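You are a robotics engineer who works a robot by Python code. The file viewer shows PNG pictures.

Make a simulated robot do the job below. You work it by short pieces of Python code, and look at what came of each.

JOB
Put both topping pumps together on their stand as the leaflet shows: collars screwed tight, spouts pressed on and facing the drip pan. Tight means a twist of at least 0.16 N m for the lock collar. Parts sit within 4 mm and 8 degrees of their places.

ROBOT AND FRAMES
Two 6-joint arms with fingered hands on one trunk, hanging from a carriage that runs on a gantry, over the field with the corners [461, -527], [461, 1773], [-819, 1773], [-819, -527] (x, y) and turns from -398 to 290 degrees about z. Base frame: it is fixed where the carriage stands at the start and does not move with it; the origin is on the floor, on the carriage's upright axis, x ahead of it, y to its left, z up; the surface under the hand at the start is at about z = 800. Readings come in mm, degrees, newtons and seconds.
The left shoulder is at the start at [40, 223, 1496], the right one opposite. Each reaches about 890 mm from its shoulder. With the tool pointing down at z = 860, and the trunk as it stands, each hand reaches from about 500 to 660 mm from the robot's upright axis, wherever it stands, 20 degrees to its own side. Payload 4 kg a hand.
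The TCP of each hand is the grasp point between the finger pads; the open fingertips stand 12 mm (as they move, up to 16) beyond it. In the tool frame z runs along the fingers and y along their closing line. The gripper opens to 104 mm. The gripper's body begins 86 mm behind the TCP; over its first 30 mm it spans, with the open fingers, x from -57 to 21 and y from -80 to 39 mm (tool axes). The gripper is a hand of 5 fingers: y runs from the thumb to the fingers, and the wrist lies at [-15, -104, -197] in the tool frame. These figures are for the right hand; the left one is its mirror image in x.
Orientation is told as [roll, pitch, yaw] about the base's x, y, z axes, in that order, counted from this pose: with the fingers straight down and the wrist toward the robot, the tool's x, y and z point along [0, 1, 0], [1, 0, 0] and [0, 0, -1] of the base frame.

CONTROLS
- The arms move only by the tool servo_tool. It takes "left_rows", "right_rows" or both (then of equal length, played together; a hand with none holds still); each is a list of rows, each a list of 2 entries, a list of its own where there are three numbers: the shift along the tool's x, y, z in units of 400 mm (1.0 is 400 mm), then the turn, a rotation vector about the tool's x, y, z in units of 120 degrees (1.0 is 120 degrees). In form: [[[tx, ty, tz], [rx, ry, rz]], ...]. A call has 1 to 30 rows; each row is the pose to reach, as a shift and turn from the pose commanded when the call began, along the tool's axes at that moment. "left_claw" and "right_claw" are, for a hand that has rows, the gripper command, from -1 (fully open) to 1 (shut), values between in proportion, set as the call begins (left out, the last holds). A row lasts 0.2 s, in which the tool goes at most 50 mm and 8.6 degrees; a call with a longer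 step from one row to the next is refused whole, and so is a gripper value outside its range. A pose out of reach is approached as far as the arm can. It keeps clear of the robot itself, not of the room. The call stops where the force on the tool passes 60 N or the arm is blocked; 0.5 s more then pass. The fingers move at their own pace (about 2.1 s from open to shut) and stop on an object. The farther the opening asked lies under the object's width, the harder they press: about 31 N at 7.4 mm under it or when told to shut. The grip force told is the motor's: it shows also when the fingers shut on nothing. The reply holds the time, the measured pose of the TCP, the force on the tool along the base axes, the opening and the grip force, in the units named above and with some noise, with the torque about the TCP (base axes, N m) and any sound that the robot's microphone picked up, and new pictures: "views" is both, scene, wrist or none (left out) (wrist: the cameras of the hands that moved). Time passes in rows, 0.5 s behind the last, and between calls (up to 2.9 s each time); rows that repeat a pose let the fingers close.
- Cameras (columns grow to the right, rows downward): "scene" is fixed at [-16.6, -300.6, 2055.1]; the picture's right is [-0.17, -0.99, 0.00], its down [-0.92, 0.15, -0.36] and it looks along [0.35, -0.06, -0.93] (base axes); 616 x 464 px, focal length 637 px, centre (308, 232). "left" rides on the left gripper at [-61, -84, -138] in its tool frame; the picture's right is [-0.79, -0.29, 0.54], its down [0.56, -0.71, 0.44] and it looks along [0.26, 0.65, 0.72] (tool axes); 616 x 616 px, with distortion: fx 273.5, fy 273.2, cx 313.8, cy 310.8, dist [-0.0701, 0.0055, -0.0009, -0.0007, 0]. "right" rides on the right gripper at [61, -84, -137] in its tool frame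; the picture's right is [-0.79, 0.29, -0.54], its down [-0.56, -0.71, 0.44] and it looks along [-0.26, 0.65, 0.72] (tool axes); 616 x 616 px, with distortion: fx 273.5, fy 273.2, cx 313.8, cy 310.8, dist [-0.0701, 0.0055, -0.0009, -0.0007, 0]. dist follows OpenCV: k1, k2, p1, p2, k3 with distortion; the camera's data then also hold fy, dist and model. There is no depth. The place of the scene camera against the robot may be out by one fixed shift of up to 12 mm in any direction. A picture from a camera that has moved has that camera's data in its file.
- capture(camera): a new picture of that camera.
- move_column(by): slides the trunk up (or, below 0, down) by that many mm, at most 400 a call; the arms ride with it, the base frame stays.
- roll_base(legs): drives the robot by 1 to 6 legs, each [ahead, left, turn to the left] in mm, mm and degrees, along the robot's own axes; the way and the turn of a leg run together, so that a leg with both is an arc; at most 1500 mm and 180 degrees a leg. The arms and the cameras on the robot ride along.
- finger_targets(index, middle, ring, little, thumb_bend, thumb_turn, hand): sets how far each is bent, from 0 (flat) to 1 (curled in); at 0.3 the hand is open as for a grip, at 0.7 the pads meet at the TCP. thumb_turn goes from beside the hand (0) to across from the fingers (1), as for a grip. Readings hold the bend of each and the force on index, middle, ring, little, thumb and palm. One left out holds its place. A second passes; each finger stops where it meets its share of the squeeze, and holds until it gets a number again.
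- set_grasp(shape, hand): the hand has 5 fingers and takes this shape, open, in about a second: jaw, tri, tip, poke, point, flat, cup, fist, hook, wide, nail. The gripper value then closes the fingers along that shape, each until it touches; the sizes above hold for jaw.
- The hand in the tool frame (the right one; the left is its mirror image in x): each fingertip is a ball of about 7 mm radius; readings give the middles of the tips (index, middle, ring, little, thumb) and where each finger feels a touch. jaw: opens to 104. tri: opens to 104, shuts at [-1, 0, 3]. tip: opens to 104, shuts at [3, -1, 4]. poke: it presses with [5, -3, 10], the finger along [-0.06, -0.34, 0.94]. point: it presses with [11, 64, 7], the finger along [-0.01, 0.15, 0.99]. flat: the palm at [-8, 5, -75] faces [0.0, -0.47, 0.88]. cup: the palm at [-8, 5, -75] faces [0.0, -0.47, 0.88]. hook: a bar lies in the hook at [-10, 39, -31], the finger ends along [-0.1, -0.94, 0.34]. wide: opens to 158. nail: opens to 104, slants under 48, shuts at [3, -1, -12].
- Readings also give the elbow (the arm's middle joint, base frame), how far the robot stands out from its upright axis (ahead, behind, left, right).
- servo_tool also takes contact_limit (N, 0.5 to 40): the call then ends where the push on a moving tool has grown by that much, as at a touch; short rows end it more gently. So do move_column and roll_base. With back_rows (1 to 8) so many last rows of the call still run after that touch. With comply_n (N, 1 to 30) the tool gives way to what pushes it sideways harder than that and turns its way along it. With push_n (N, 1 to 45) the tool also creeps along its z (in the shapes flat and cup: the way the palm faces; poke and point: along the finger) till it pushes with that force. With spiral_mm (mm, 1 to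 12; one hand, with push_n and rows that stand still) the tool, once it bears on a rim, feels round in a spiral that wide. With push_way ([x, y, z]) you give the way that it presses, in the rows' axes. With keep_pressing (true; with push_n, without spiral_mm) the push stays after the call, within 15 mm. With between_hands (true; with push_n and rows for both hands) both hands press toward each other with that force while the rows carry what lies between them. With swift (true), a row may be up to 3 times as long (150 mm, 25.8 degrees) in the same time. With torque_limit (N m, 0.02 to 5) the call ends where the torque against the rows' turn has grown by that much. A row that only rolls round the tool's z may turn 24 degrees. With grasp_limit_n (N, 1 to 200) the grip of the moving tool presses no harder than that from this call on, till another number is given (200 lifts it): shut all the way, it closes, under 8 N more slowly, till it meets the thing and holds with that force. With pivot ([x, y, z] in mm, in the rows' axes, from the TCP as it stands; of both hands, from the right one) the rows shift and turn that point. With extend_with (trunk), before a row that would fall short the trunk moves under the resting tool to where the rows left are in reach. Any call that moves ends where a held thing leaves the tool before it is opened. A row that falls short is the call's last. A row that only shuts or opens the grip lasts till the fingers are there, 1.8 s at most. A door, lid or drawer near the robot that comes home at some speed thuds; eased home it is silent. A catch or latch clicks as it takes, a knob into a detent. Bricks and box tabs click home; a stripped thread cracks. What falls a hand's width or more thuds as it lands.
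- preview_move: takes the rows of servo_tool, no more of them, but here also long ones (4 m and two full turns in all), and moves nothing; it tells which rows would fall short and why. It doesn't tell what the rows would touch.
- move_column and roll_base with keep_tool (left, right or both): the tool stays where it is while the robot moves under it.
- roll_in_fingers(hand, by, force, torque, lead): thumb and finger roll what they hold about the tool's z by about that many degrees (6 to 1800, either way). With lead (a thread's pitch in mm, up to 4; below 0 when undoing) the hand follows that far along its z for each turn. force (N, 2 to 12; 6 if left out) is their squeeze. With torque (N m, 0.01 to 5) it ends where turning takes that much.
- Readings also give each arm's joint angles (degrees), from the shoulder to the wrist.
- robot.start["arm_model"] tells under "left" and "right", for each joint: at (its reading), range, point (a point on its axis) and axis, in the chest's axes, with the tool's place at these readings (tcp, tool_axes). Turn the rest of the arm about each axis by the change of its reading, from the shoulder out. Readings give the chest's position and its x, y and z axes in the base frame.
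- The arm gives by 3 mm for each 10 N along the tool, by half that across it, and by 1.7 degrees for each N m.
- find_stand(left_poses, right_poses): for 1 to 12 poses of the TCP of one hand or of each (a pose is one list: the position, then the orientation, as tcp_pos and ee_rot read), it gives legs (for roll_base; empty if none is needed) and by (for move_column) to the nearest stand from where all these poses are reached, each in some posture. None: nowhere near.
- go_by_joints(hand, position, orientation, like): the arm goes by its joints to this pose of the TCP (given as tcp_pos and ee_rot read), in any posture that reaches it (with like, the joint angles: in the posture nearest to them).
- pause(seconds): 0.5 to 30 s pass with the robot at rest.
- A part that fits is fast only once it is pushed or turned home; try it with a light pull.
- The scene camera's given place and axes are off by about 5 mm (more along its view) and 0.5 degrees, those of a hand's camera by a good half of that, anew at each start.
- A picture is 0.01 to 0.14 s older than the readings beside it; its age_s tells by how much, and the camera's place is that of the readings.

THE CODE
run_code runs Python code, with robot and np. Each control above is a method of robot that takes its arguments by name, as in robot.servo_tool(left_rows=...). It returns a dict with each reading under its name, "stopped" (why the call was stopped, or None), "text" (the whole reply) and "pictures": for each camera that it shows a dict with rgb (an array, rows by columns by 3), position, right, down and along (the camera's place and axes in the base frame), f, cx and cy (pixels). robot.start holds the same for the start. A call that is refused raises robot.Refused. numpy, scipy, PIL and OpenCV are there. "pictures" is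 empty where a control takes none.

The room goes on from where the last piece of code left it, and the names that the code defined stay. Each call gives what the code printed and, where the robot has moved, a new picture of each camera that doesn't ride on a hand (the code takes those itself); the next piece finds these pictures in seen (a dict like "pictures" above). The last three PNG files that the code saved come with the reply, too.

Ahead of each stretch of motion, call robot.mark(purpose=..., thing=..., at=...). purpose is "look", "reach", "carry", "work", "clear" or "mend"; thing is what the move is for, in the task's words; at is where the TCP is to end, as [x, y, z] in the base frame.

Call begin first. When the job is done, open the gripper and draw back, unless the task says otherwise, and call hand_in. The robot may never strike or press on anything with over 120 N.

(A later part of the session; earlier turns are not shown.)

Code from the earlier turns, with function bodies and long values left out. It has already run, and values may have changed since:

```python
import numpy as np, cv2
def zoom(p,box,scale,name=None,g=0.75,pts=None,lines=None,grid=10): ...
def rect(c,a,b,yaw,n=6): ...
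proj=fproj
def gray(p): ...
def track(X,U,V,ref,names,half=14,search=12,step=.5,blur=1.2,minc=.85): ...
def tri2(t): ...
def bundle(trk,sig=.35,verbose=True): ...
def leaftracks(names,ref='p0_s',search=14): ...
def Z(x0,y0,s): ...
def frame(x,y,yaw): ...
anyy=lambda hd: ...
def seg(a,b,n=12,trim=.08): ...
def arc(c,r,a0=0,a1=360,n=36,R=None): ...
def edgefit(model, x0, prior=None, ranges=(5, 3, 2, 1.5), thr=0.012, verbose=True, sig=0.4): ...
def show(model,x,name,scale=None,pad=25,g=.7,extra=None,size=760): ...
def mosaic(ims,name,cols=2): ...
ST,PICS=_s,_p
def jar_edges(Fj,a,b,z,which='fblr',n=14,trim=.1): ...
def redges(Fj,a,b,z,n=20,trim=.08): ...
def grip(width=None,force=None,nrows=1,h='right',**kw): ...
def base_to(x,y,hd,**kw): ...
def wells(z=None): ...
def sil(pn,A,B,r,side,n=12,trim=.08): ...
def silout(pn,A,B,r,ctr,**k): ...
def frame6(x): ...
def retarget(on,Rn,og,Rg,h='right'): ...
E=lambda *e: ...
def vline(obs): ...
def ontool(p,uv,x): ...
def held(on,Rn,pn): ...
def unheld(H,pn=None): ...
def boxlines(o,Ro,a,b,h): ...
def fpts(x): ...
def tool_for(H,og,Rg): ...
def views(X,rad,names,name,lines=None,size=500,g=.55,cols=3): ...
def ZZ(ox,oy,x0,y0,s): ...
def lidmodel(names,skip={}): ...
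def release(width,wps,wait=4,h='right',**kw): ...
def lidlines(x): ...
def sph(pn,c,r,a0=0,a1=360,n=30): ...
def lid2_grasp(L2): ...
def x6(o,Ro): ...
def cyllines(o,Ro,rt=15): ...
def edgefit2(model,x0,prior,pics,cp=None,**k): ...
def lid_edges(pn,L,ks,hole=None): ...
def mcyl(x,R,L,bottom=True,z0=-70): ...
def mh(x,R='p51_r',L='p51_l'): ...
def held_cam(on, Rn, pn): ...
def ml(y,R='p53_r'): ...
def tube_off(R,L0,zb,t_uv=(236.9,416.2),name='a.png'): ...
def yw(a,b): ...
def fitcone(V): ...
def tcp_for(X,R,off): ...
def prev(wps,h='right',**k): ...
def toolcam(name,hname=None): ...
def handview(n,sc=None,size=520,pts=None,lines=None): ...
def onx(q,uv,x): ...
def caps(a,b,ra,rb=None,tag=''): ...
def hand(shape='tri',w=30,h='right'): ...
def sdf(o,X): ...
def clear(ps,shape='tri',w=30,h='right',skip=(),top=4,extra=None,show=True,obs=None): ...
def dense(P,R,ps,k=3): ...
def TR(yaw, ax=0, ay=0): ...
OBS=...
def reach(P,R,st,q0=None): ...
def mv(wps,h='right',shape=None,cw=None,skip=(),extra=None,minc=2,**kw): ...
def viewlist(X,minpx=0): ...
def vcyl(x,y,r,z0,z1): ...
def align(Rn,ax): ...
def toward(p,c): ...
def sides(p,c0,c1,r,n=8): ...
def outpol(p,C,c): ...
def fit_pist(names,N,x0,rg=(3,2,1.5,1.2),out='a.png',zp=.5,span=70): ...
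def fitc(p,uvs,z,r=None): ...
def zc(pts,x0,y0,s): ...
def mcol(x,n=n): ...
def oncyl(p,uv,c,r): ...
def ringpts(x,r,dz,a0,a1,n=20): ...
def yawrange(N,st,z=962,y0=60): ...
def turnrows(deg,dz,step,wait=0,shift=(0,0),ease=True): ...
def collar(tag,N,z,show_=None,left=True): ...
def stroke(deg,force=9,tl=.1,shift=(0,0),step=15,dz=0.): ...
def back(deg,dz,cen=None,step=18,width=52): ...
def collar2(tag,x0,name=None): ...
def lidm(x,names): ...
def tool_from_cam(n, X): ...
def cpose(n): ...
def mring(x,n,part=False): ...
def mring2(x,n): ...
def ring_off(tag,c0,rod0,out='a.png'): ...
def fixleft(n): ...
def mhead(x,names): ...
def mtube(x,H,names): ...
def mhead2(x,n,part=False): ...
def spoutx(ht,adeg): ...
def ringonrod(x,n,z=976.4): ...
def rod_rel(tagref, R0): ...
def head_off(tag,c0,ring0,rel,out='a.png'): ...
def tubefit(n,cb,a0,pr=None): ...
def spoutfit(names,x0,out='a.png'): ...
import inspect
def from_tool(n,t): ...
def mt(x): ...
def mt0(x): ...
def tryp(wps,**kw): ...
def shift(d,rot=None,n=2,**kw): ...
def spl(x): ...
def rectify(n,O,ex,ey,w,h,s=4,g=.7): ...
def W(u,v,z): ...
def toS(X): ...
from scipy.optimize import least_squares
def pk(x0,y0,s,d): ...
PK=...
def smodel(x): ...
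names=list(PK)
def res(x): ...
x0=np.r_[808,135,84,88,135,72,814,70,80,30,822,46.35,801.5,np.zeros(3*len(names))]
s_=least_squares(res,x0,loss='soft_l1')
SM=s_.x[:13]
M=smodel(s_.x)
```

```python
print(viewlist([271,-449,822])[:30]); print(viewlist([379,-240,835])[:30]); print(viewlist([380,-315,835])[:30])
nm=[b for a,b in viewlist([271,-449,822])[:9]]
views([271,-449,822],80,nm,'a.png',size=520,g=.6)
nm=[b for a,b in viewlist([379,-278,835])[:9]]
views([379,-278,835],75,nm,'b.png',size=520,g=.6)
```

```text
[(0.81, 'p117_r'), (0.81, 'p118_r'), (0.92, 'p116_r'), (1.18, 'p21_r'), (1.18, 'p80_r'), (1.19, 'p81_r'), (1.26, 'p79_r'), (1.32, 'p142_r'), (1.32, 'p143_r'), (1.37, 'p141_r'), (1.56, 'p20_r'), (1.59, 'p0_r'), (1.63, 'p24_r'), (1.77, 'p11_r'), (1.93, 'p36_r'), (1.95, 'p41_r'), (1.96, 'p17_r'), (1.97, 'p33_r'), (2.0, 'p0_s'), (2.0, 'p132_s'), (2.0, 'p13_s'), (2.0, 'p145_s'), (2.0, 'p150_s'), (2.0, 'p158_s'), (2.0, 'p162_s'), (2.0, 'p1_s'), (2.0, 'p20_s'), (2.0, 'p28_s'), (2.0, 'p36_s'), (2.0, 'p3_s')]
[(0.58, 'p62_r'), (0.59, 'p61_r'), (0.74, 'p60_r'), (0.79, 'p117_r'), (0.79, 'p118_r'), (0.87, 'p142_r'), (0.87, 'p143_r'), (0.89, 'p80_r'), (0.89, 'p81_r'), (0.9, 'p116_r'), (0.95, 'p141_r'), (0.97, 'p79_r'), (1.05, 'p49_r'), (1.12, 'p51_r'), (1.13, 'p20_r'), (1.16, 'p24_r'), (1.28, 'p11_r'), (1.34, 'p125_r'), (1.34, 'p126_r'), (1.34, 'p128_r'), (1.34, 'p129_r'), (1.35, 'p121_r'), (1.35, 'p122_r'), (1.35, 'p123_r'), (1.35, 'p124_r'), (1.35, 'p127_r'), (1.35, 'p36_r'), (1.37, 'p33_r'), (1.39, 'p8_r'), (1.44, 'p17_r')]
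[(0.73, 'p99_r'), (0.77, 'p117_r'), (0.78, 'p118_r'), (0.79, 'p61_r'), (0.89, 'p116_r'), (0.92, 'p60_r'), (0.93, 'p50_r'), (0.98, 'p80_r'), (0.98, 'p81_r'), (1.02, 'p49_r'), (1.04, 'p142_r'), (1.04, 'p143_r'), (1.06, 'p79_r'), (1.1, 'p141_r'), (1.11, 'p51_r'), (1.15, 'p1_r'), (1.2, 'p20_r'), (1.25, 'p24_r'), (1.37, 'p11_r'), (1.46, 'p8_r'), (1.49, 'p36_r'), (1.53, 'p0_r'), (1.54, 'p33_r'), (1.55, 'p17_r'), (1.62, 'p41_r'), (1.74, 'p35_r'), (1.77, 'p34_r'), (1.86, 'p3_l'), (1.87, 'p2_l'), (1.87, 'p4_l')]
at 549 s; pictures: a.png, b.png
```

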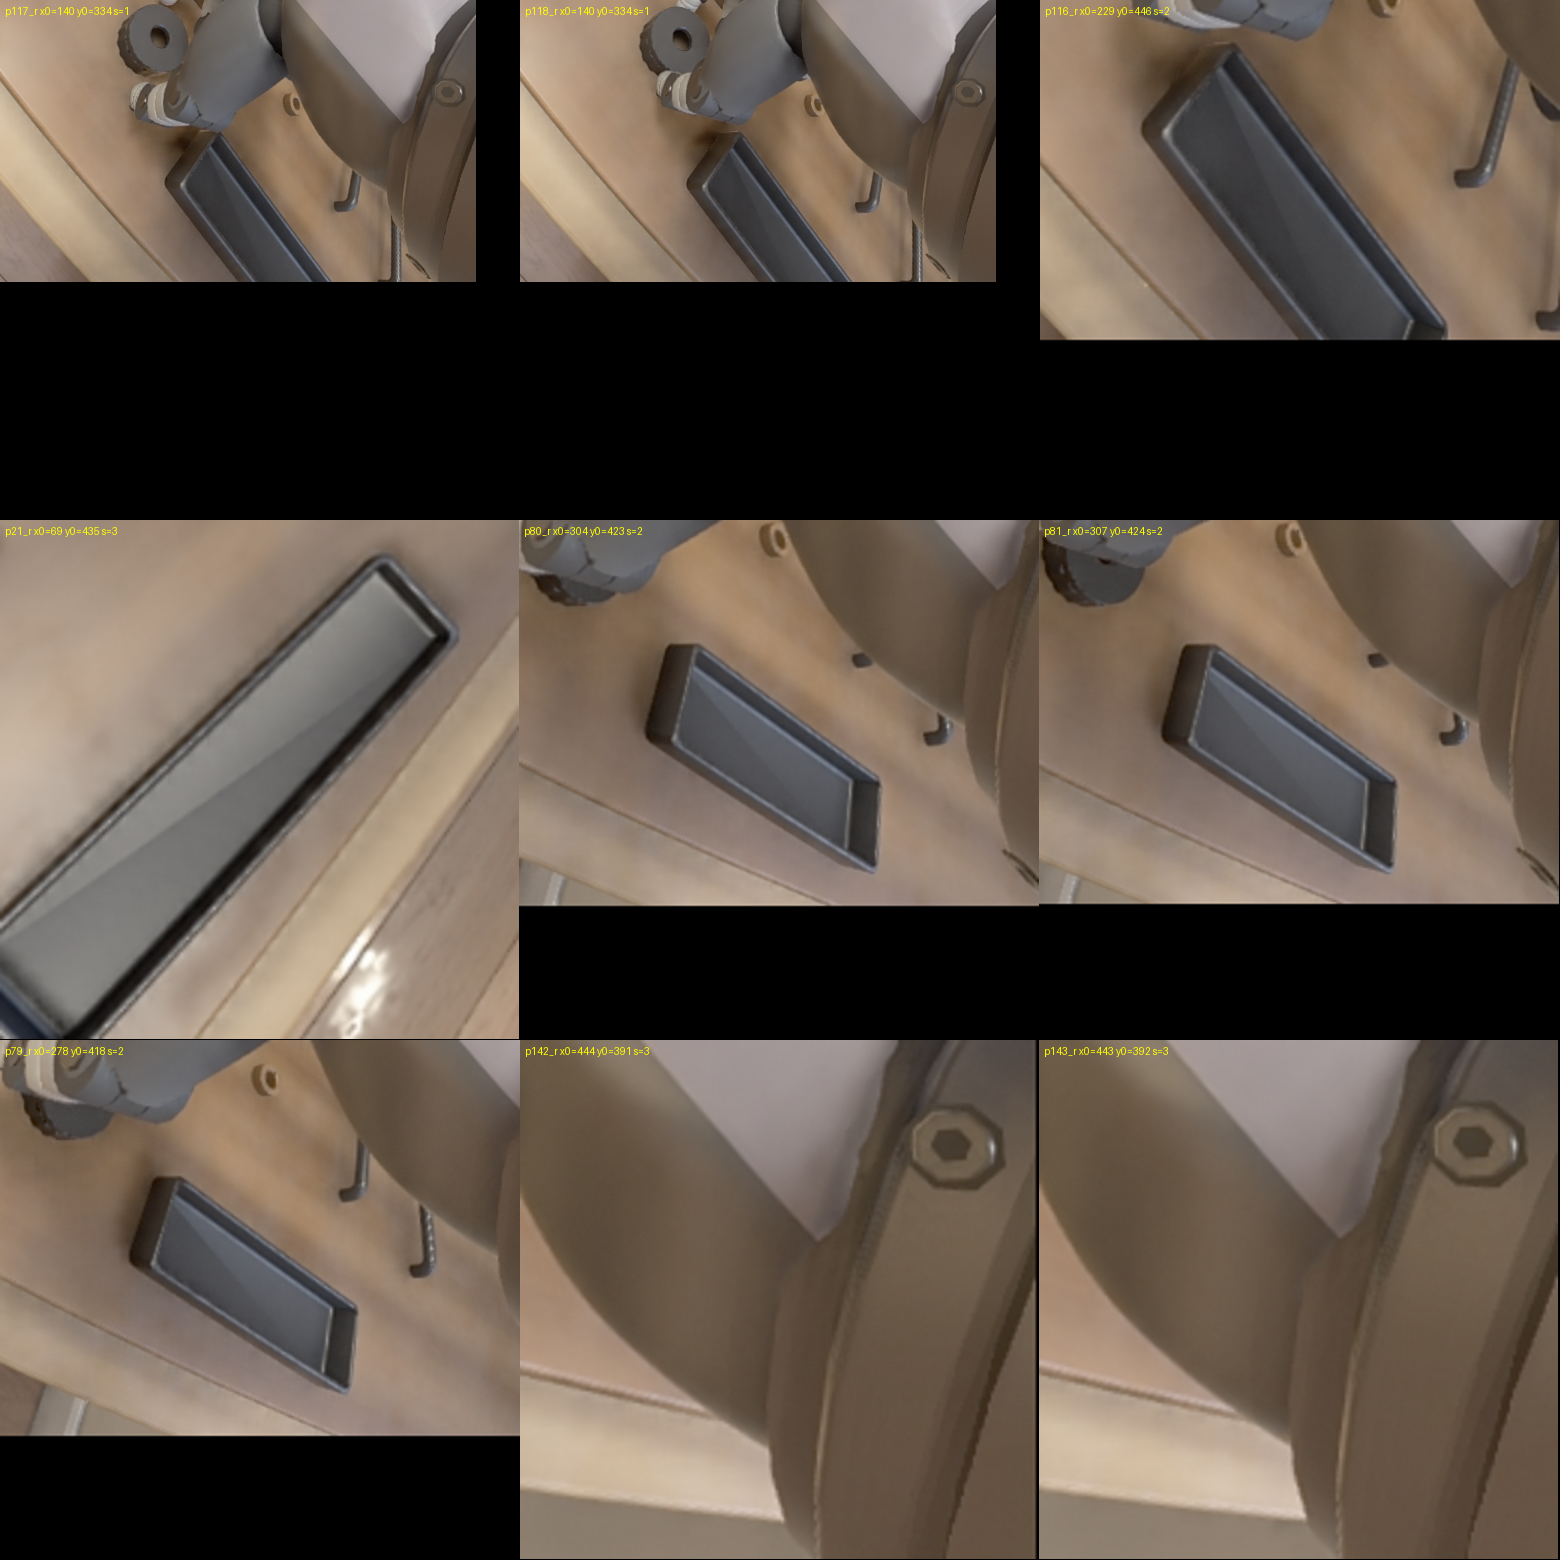

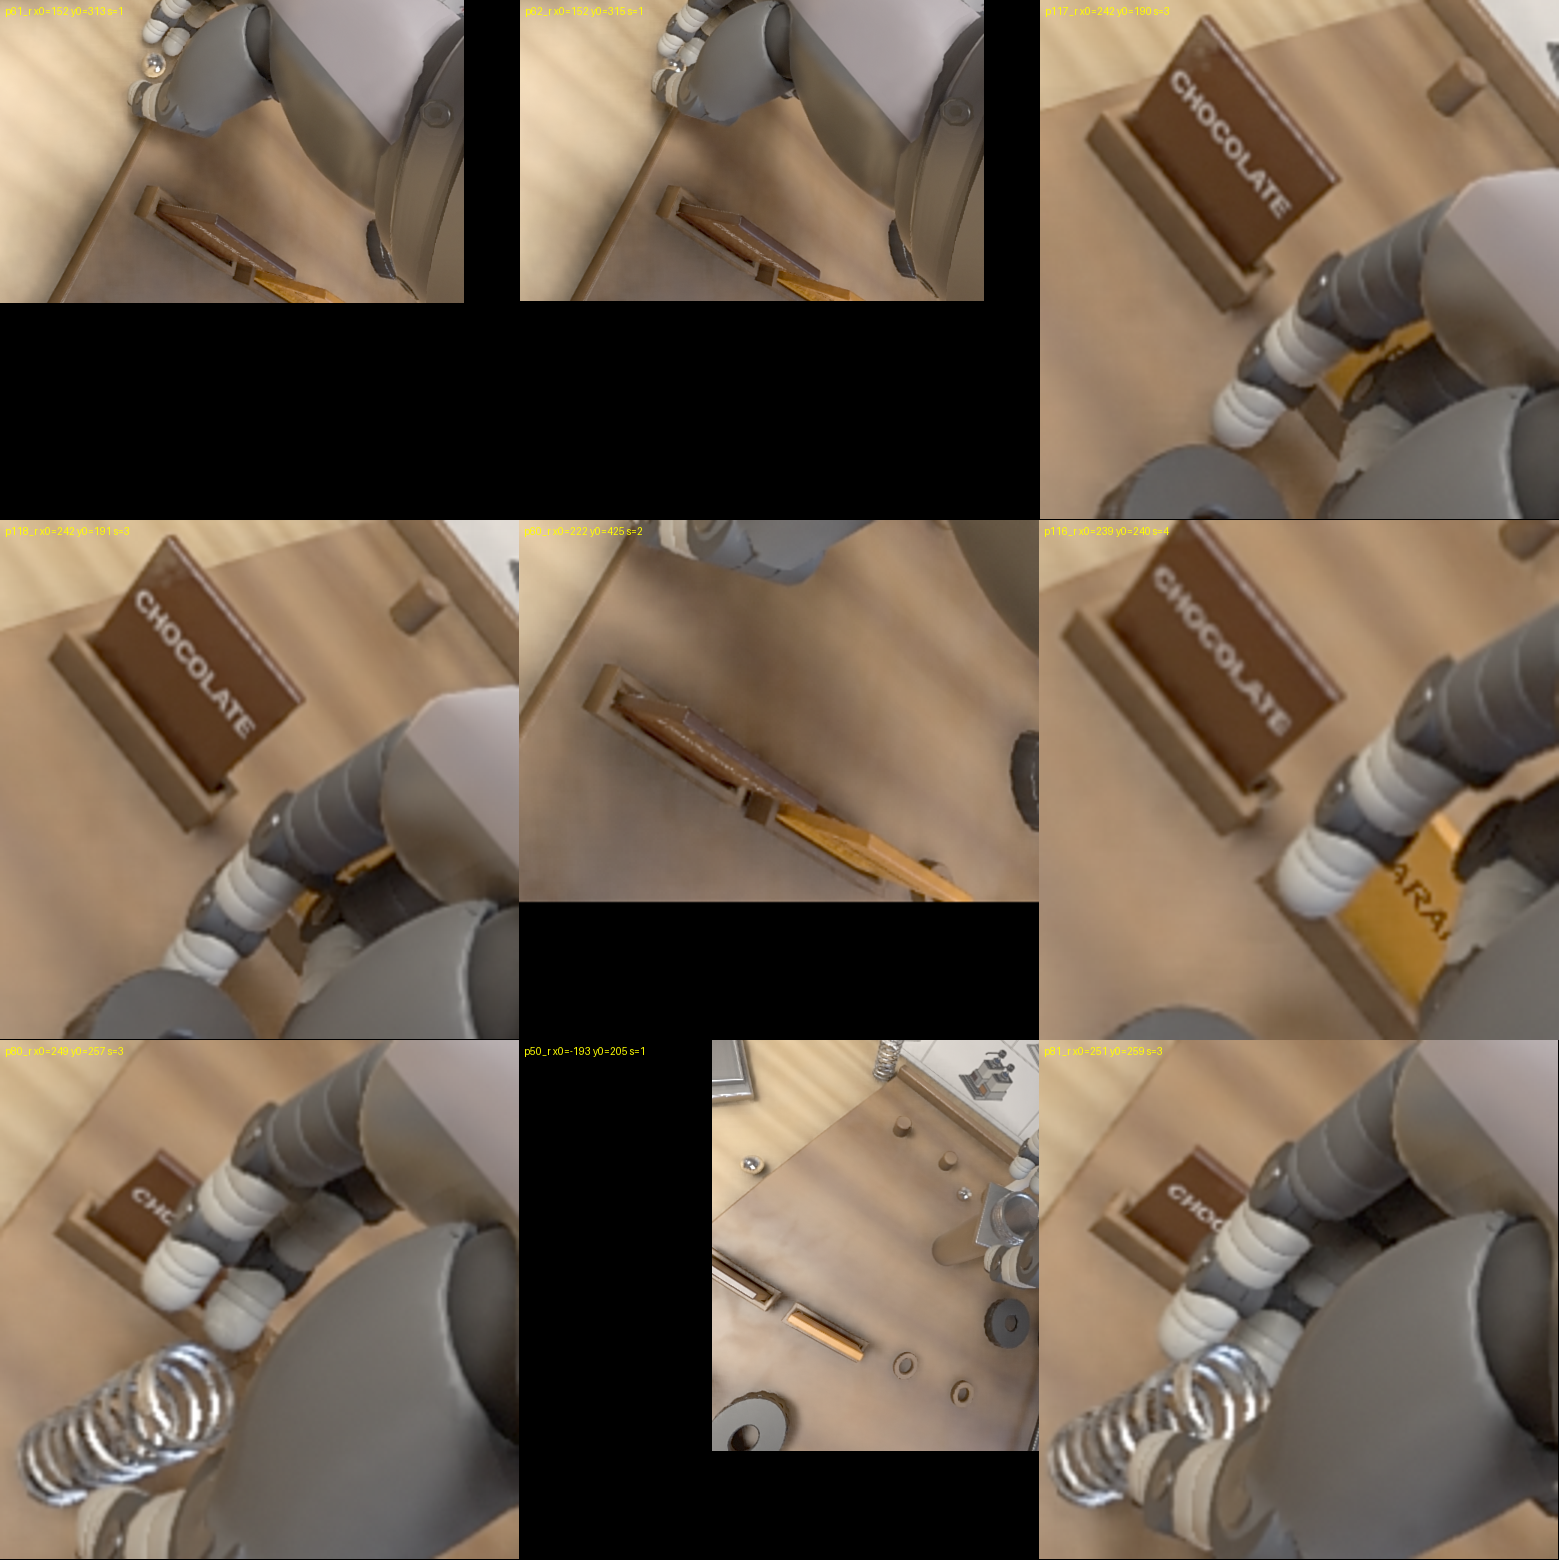

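```python
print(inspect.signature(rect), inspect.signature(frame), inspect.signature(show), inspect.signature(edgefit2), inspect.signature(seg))
from scipy.spatial import ConvexHull
def boxpts(c,R,h):
    return np.array([c+R@(np.array(h)*s) for s in [(a,b,d) for a in(-1,1) for b in (-1,1) for d in (-1,1)]])
EDG=[(i,j) for i in range(8) for j in range(i+1,8) if bin(i^j).count('1')==1]
def silh(n,c,R,h,step=4,trim=.12,vis=None):
    # silhouette edges of a box seen from picture n
    p=PICS[n]; e=R.T@(p['position']-c); B=boxpts(c,R,h); out=[]
    for i,j in EDG:
        ax=[b for b in range(3) if (i^j)==(4>>b)][0]; oth=[b for b in range(3) if b!=ax]
        f=[ (e[b]*(1 if i&(4>>b) else -1))>h[b] for b in oth]
        if f[0]!=f[1]:
            a,b=B[i],B[j]; out.append((i,j))
    return out,B
def Rz(a): a=np.radians(a); return np.array([[np.cos(a),-np.sin(a),0],[np.sin(a),np.cos(a),0],[0,0,1]])
def mkpan(names,x0):
    def geo(x): return np.array([x[0],x[1],(812.5+x[5])/2]),Rz(x[2]),np.array([x[4]/2,x[3]/2,(x[5]-812.5)/2])
    E={n:silh(n,*geo(x0))[0] for n in names}
    def m(x):
        M=[]
        for q,n in enumerate(names):
            c,R,h=geo(x); B=boxpts(c+x[6+3*q:9+3*q],R,h)
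            for i,j in E[n]:
                L=np.linalg.norm(boxpts(*geo(x0))[i]-boxpts(*geo(x0))[j])
                if L<20: continue
                M.append((n,seg(B[i]+(B[j]-B[i])*4/L,B[j]-(B[j]-B[i])*4/L,int(L/4)),0))
        return M
    return m
nm=['p80_r','p79_r','p21_r','p116_r','p158_s']
x0=np.r_[271,-447,0,138,40,826,np.zeros(3*len(nm))]
m=mkpan(nm,x0)
xp=edgefit(m,x0,[6,6,5,8,4,4]+[1.2]*(3*len(nm)-3)+[3]*3,(7,5,3,2,1.5))
show(m,xp,'a.png',pad=10,size=520)
```

```text
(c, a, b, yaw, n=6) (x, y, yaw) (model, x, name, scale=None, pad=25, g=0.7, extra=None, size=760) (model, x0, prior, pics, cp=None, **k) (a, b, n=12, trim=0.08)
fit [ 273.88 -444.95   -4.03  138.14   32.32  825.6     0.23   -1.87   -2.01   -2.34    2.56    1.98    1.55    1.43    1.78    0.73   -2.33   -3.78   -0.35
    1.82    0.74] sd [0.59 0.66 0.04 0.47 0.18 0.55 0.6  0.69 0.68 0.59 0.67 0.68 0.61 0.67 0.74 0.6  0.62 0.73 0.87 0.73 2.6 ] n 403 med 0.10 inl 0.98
at 549 s; pictures: a.png
```

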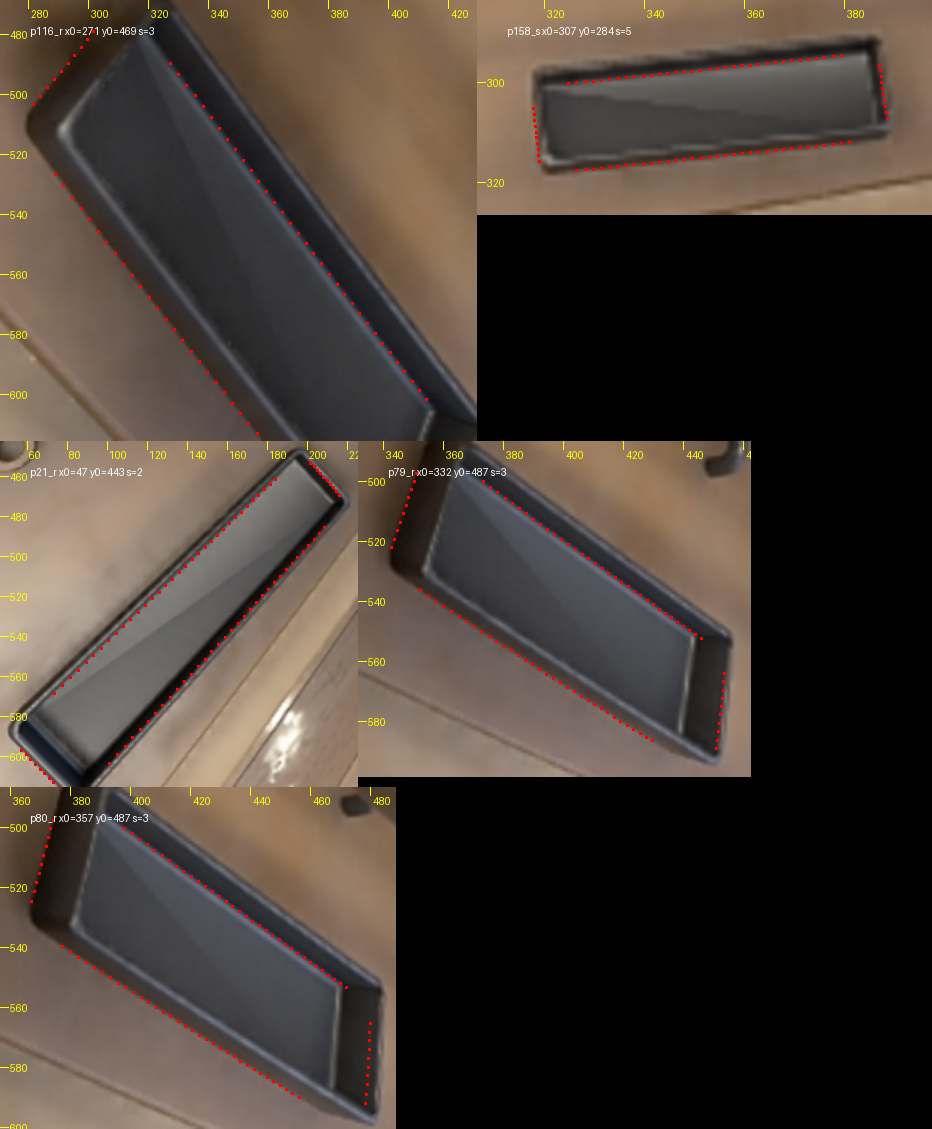

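```python
x0=np.r_[277,-447,-4,141,40,827,np.zeros(3*len(nm))]
m=mkpan(nm,x0)
xp=edgefit(m,x0,[6,6,5,8,4,4]+[1.]*(3*len(nm)-3)+[3]*3,(3,2,1.5))
show(m,xp,'a.png',pad=14,size=600)
```

```text
fit [ 277.01 -445.63   -4.04  137.93   37.02  828.21   -0.71   -0.01   -0.68    1.1    -0.14   -2.16    0.89   -0.45    1.17   -1.18    0.38    1.16   -0.89
    2.33   -1.14] sd [0.5  0.58 0.04 0.52 0.16 0.47 0.5  0.58 0.56 0.5  0.57 0.56 0.52 0.57 0.72 0.51 0.53 0.59 0.82 0.65 2.64] n 409 med 0.11 inl 0.98
at 549 s; pictures: a.png
```

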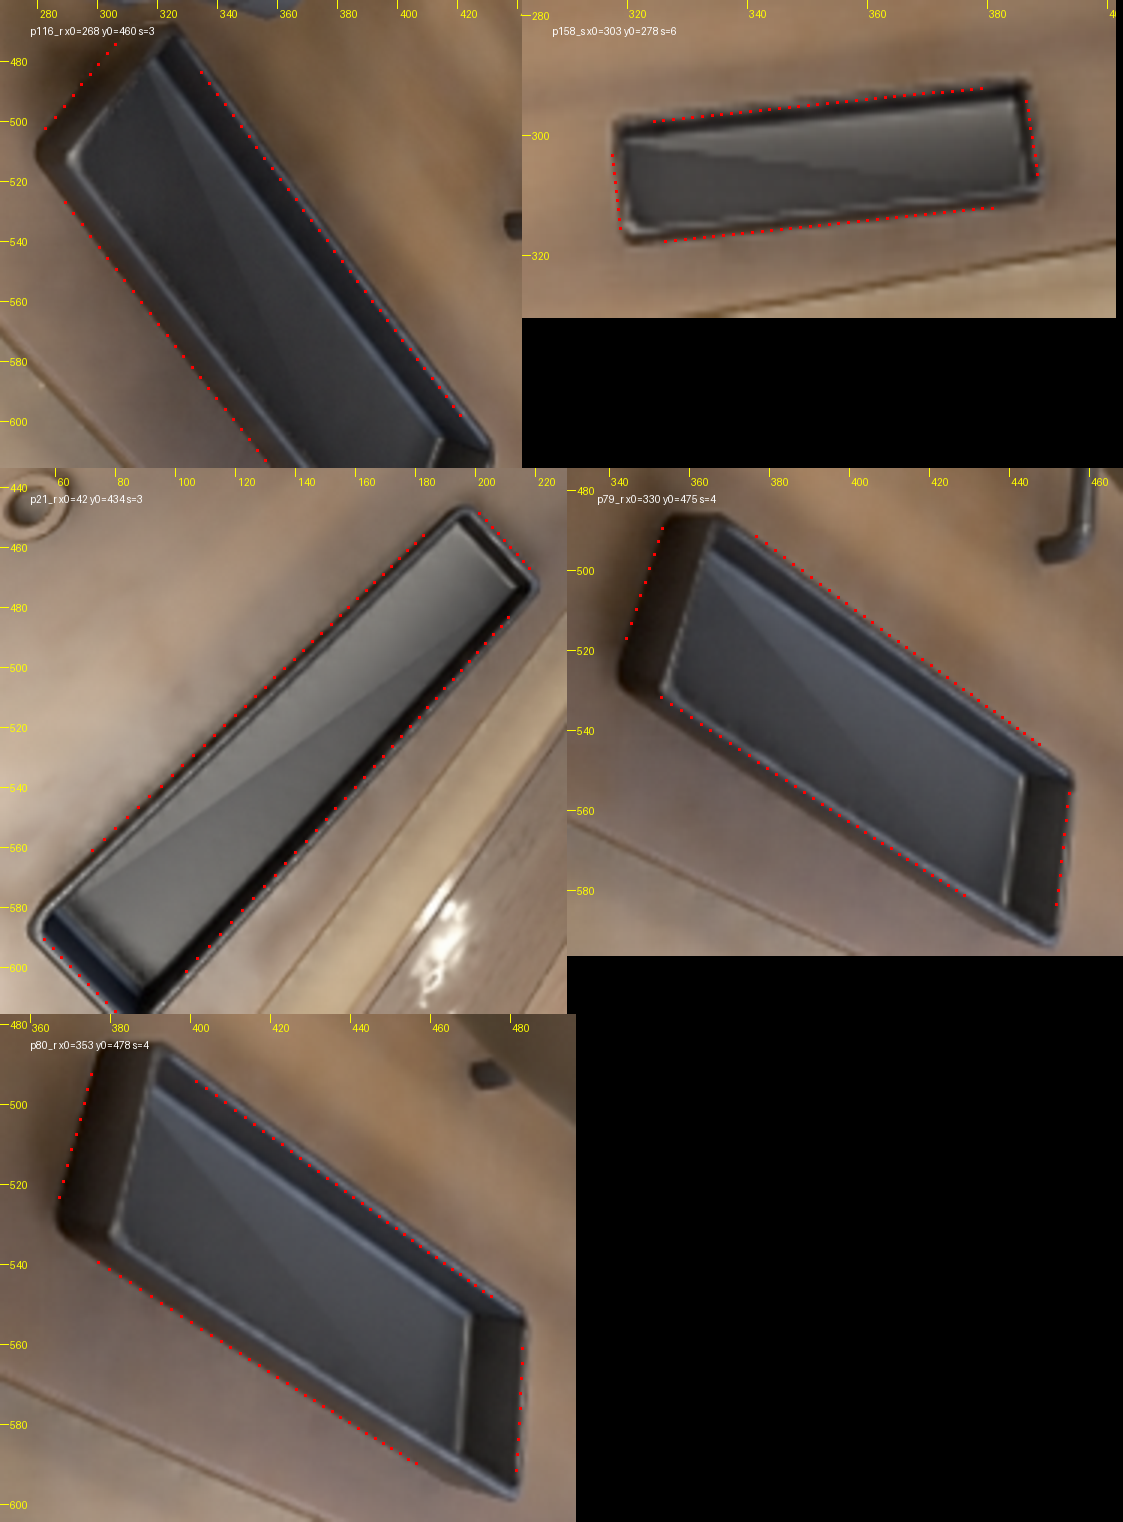

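```python
print([ (a,getattr(b,'shape',None)) for a,b in PICS['p80_r'].items()])
def chroma(n,f=None,tagc='c'):
    p=PICS[n]; q={a:b for a,b in p.items() if a in('position','right','down','along','f','fy','cx','cy','dist','model')}
    I=p['f32']; mx=255. if I.max()>2 else 1.; I=I/mx
    g=np.clip((I[...,0]-I[...,2])*4,0,1) if f is None else f(I)
    q['f32']=(np.repeat(g[...,None],3,2)*mx).astype(np.float32); q['rgb']=(np.repeat(g[...,None],3,2)*255).astype(np.uint8)
    PICS[tagc+n]=q; return tagc+n
nmc=[chroma(n_) for n_ in nm]
x0=np.r_[276.5,-447,-4,140,40,827,np.zeros(3*len(nm))]
m=mkpan(nmc,x0)
xp=edgefit(m,x0,[6,6,5,8,4,4]+[1.]*(3*len(nm)-3)+[3]*3,(4,3,2,1.5))
show(m,xp,'a.png',pad=14,size=500)
show(mkpan(nm,x0),xp,'b.png',pad=14,size=500)
```

```text
[('position', (3,)), ('right', (3,)), ('down', (3,)), ('along', (3,)), ('f', None), ('cx', None), ('cy', None), ('fy', None), ('dist', (5,)), ('model', None), ('age_s', None), ('rgb', (616, 616, 3)), ('f32', (616, 616, 3)), ('cam', None), ('raw', None), ('tcp', None), ('lg', (616, 616, 3))]
fit [ 277.17 -445.49   -3.94  136.96   35.78  830.16    2.04   -1.81   -2.35   -0.46    0.77   -1.49   -0.96   -0.07    2.25   -0.6     1.1     2.77    0.05
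    0.43   -1.89] sd [0.5  0.56 0.05 0.41 0.15 0.43 0.5  0.58 0.57 0.5  0.57 0.56 0.52 0.57 0.66 0.52 0.54 0.64 0.8  0.62 2.5 ] n 403 med 0.12 inl 0.89
at 549 s; pictures: a.png, b.png
```

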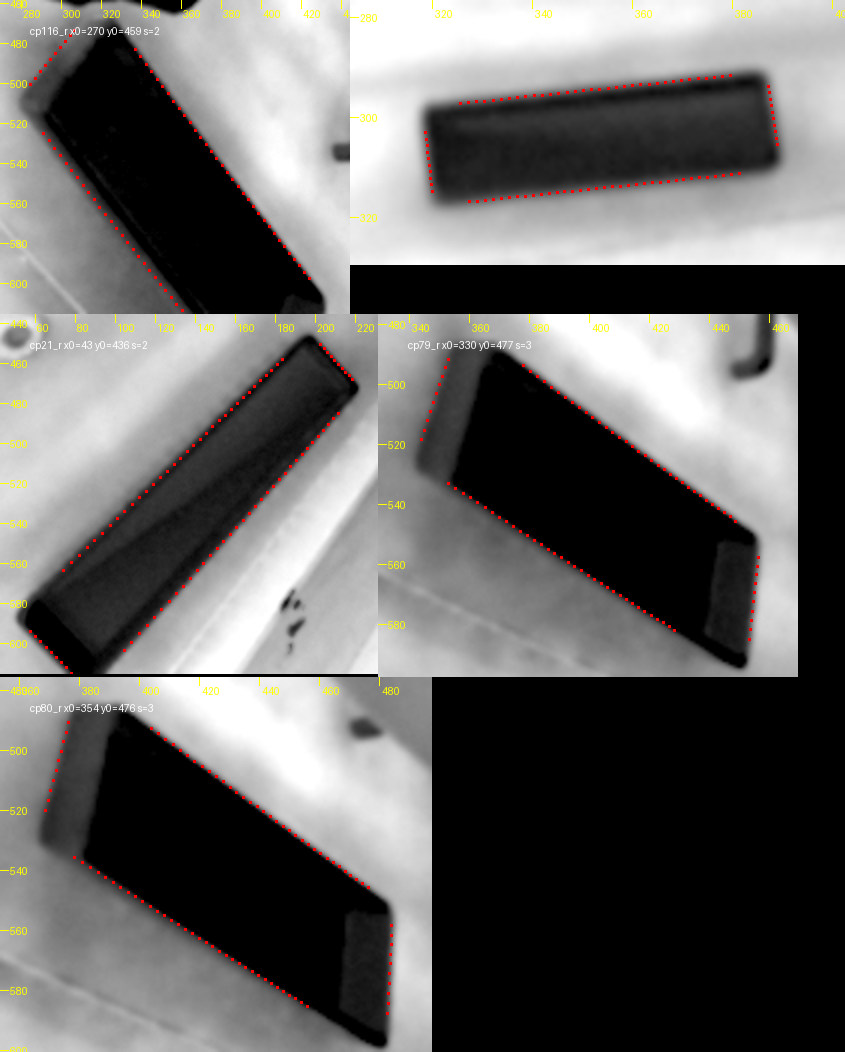

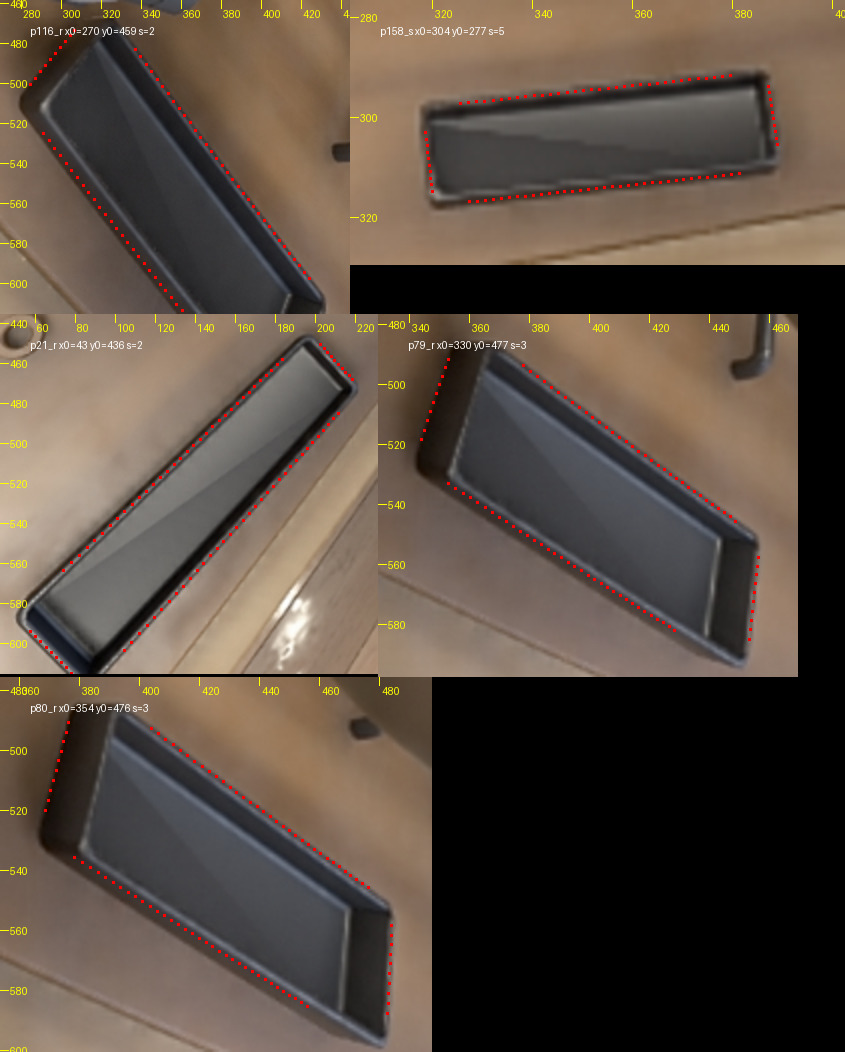

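```python
def mtop(x):
    M=[]
    for q,n_ in enumerate(nmc):
        c=np.array([x[0],x[1],x[5]])+x[6+3*q:9+3*q]; R=Rz(x[2]); a,b=x[4]/2,x[3]/2
        C=[c+R@[a,b,0],c+R@[-a,b,0],c+R@[-a,-b,0],c+R@[a,-b,0]]
        for i in range(4): M.append((n_,seg(C[i],C[(i+1)%4],25 if i%2 else 10,.1),0))
    return M
xp=edgefit(mtop,np.r_[276.5,-447,-4,140,39,828,np.zeros(15)],[6,6,5,8,4,4]+[1.]*12+[3]*3,(4,3,2,1.5))
show(mtop,xp,'a.png',pad=14,size=400)
zoom(PICS['p117_r'],(250,185,350,300),9,name='b.png',g=.6,grid=10)
zoom(PICS['p60_r'],(245,490,460,616),5,name='c.png',g=.6,grid=10)
```

```text
fit [ 276.38 -446.56   -4.03  137.67   39.62  828.47    0.32   -0.18   -0.19   -1.36    0.49   -0.95    0.77    1.15    1.25    0.39   -1.67   -0.02   -1.09
    2.     -0.53] sd [0.5  0.67 0.05 0.39 0.13 0.83 0.5  0.63 0.57 0.5  0.62 0.57 0.55 0.7  0.61 0.52 0.54 0.62 0.81 0.62 2.5 ] n 325 med 0.12 inl 0.98
at 549 s; pictures: a.png, b.png, c.png
```

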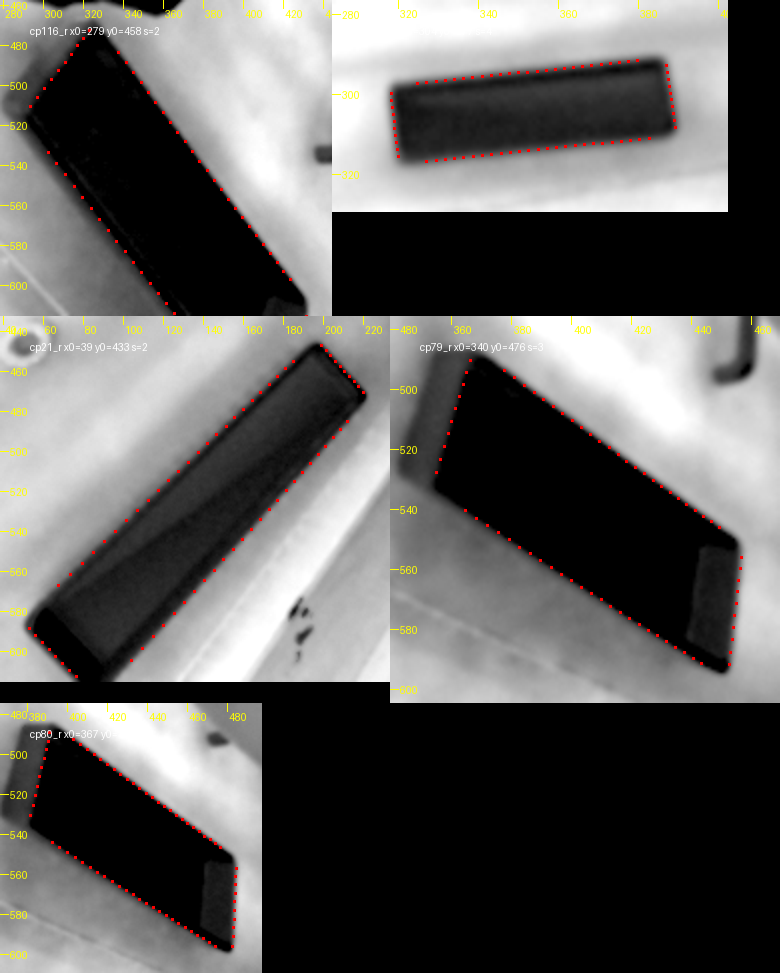

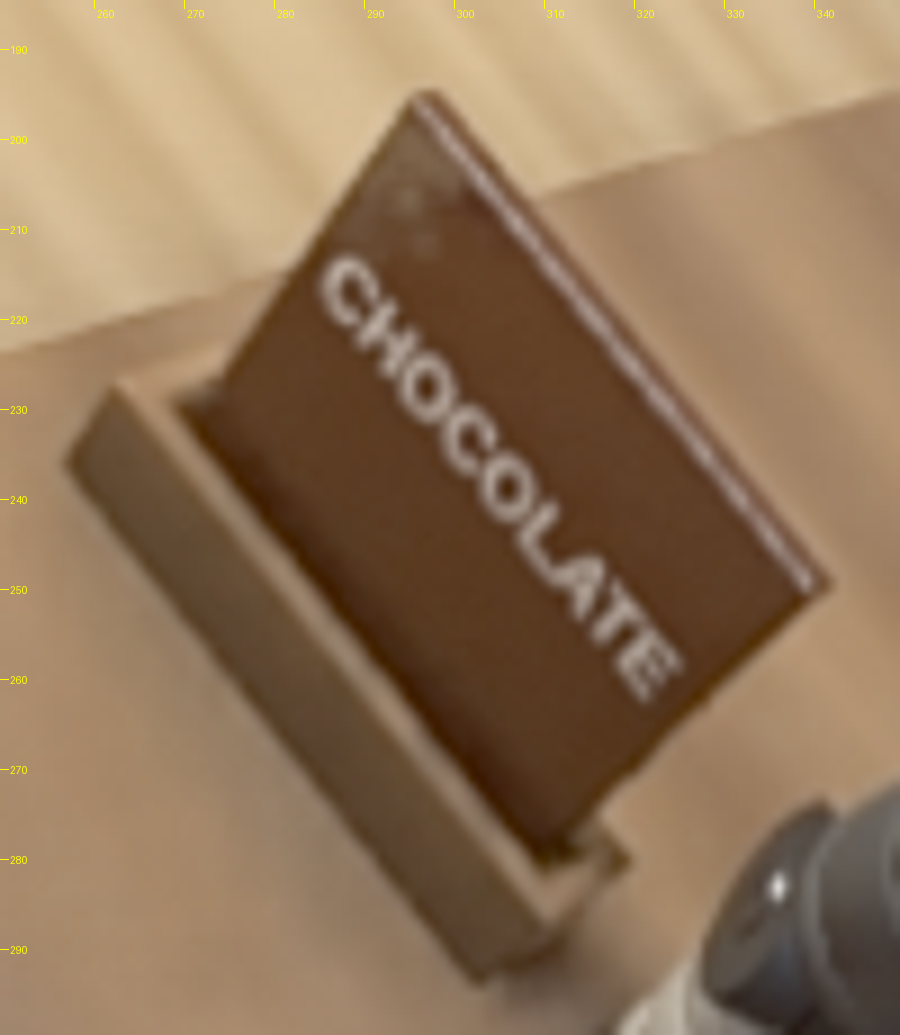

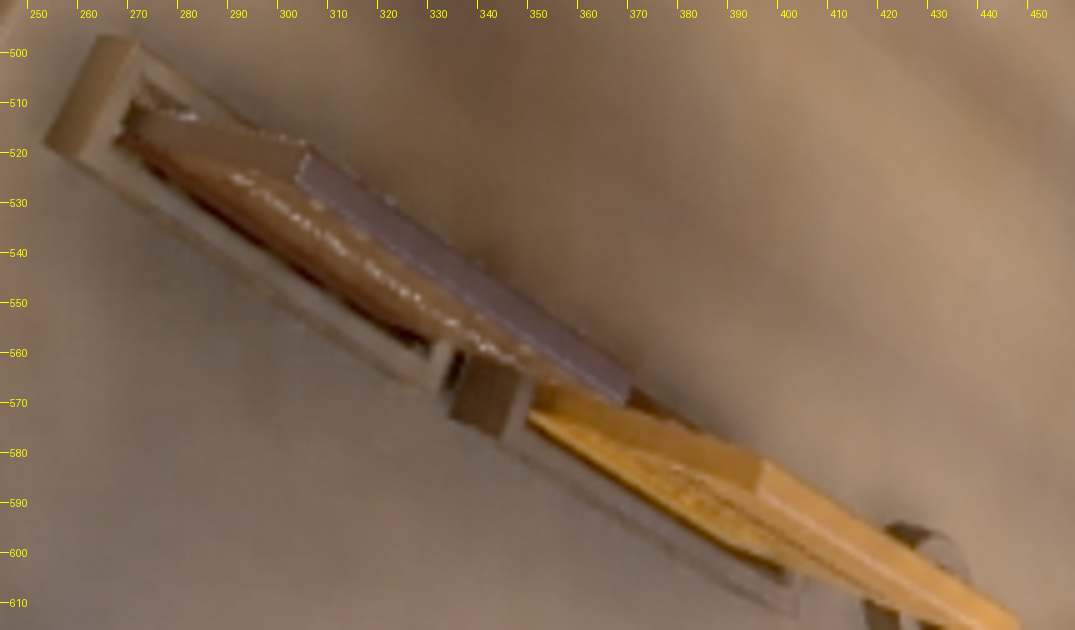

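```python
PAN=xp[:6].copy(); OBS['pan']=('box',PAN[0],PAN[1],40,138,PAN[2],812,828.5)
for X in ([379,-240,835],[380,-315,835]):
    print([(a,b,PICS[b]['position'].round().tolist()) for a,b in viewlist(X) if PICS[b]['position'][0]>400 and not b.startswith('c')][:25])
```

```text
[(1.13, 'p20_r', [402.0, -198.0, 1141.0]), (1.16, 'p24_r', [407.0, -169.0, 1142.0]), (1.28, 'p11_r', [437.0, -154.0, 1169.0]), (1.35, 'p36_r', [420.0, -70.0, 1160.0]), (1.44, 'p17_r', [438.0, -112.0, 1202.0]), (1.67, 'p2_l', [434.0, 74.0, 1161.0]), (1.67, 'p3_l', [434.0, 74.0, 1161.0]), (1.67, 'p4_l', [434.0, 74.0, 1161.0]), (1.67, 'p5_l', [434.0, 74.0, 1161.0]), (1.67, 'p7_l', [435.0, 74.0, 1161.0]), (1.95, 'p1_l', [416.0, 180.0, 1161.0])]
[(1.2, 'p20_r', [402.0, -198.0, 1141.0]), (1.25, 'p24_r', [407.0, -169.0, 1142.0]), (1.37, 'p11_r', [437.0, -154.0, 1169.0]), (1.49, 'p36_r', [420.0, -70.0, 1160.0]), (1.55, 'p17_r', [438.0, -112.0, 1202.0]), (1.86, 'p3_l', [434.0, 74.0, 1161.0]), (1.87, 'p2_l', [434.0, 74.0, 1161.0]), (1.87, 'p4_l', [434.0, 74.0, 1161.0]), (1.87, 'p5_l', [434.0, 74.0, 1161.0]), (1.87, 'p7_l', [435.0, 74.0, 1161.0]), (2.17, 'p1_l', [416.0, 180.0, 1161.0])]
at 549 s; pictures: none, as the robot has not moved
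```

```python
views([379,-278,835],70,['p11_r','p17_r','p36_r','p2_l','p24_r','p50_r','p49_r','p51_r','p1_r'],'a.png',size=520,g=.6)
print([(b,PICS[b]['position'].round().tolist()) for b in PICS if not b.startswith('c') and PICS[b]['position'][0]>430 and PICS[b]['position'][1]<-150])
```

```text
[('p3_r', [483.0, -611.0, 1113.0]), ('p4_r', [472.0, -537.0, 1049.0]), ('p5_r', [472.0, -537.0, 1049.0]), ('p6_r', [470.0, -523.0, 1053.0]), ('p11_r', [437.0, -154.0, 1169.0]), ('p12_r', [566.0, -602.0, 1169.0]), ('p13_r', [661.0, -747.0, 1079.0]), ('p14_r', [663.0, -744.0, 1039.0]), ('p15_r', [663.0, -737.0, 1084.0]), ('p16_r', [549.0, -575.0, 1202.0]), ('p37_r', [465.0, -621.0, 1161.0]), ('p38_r', [567.0, -825.0, 1108.0]), ('p39_r', [571.0, -823.0, 1076.0]), ('p67_r', [439.0, -226.0, 911.0]), ('p68_r', [440.0, -226.0, 911.0]), ('p73_r', [508.0, -151.0, 1046.0]), ('p74_r', [508.0, -151.0, 1005.0]), ('p85_r', [466.0, -323.0, 1093.0]), ('p86_r', [465.0, -327.0, 1058.0]), ('p87_r', [466.0, -326.0, 1056.0]), ('p92_r', [465.0, -387.0, 1090.0]), ('p93_r', [464.0, -385.0, 1056.0]), ('p94_r', [464.0, -385.0, 1057.0]), ('p133_r', [470.0, -369.0, 1003.0]), ('p134_r', [469.0, -368.0, 967.0]), ('p135_r', [467.0, -369.0, 965.0]), ('p147_r', [463.0, -410.0, 1013.0]), ('p148_r', [463.0, -411.0, 974.0]), ('p149_r', [463.0, -412.0, 972.0]), ('p155_r', [492.0, -475.0, 1015.0]), ('p156_r', [489.0, -476.0, 973.0]), ('p157_r', [490.0, -478.0, 974.0])]
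at 549 s; pictures: a.png
```

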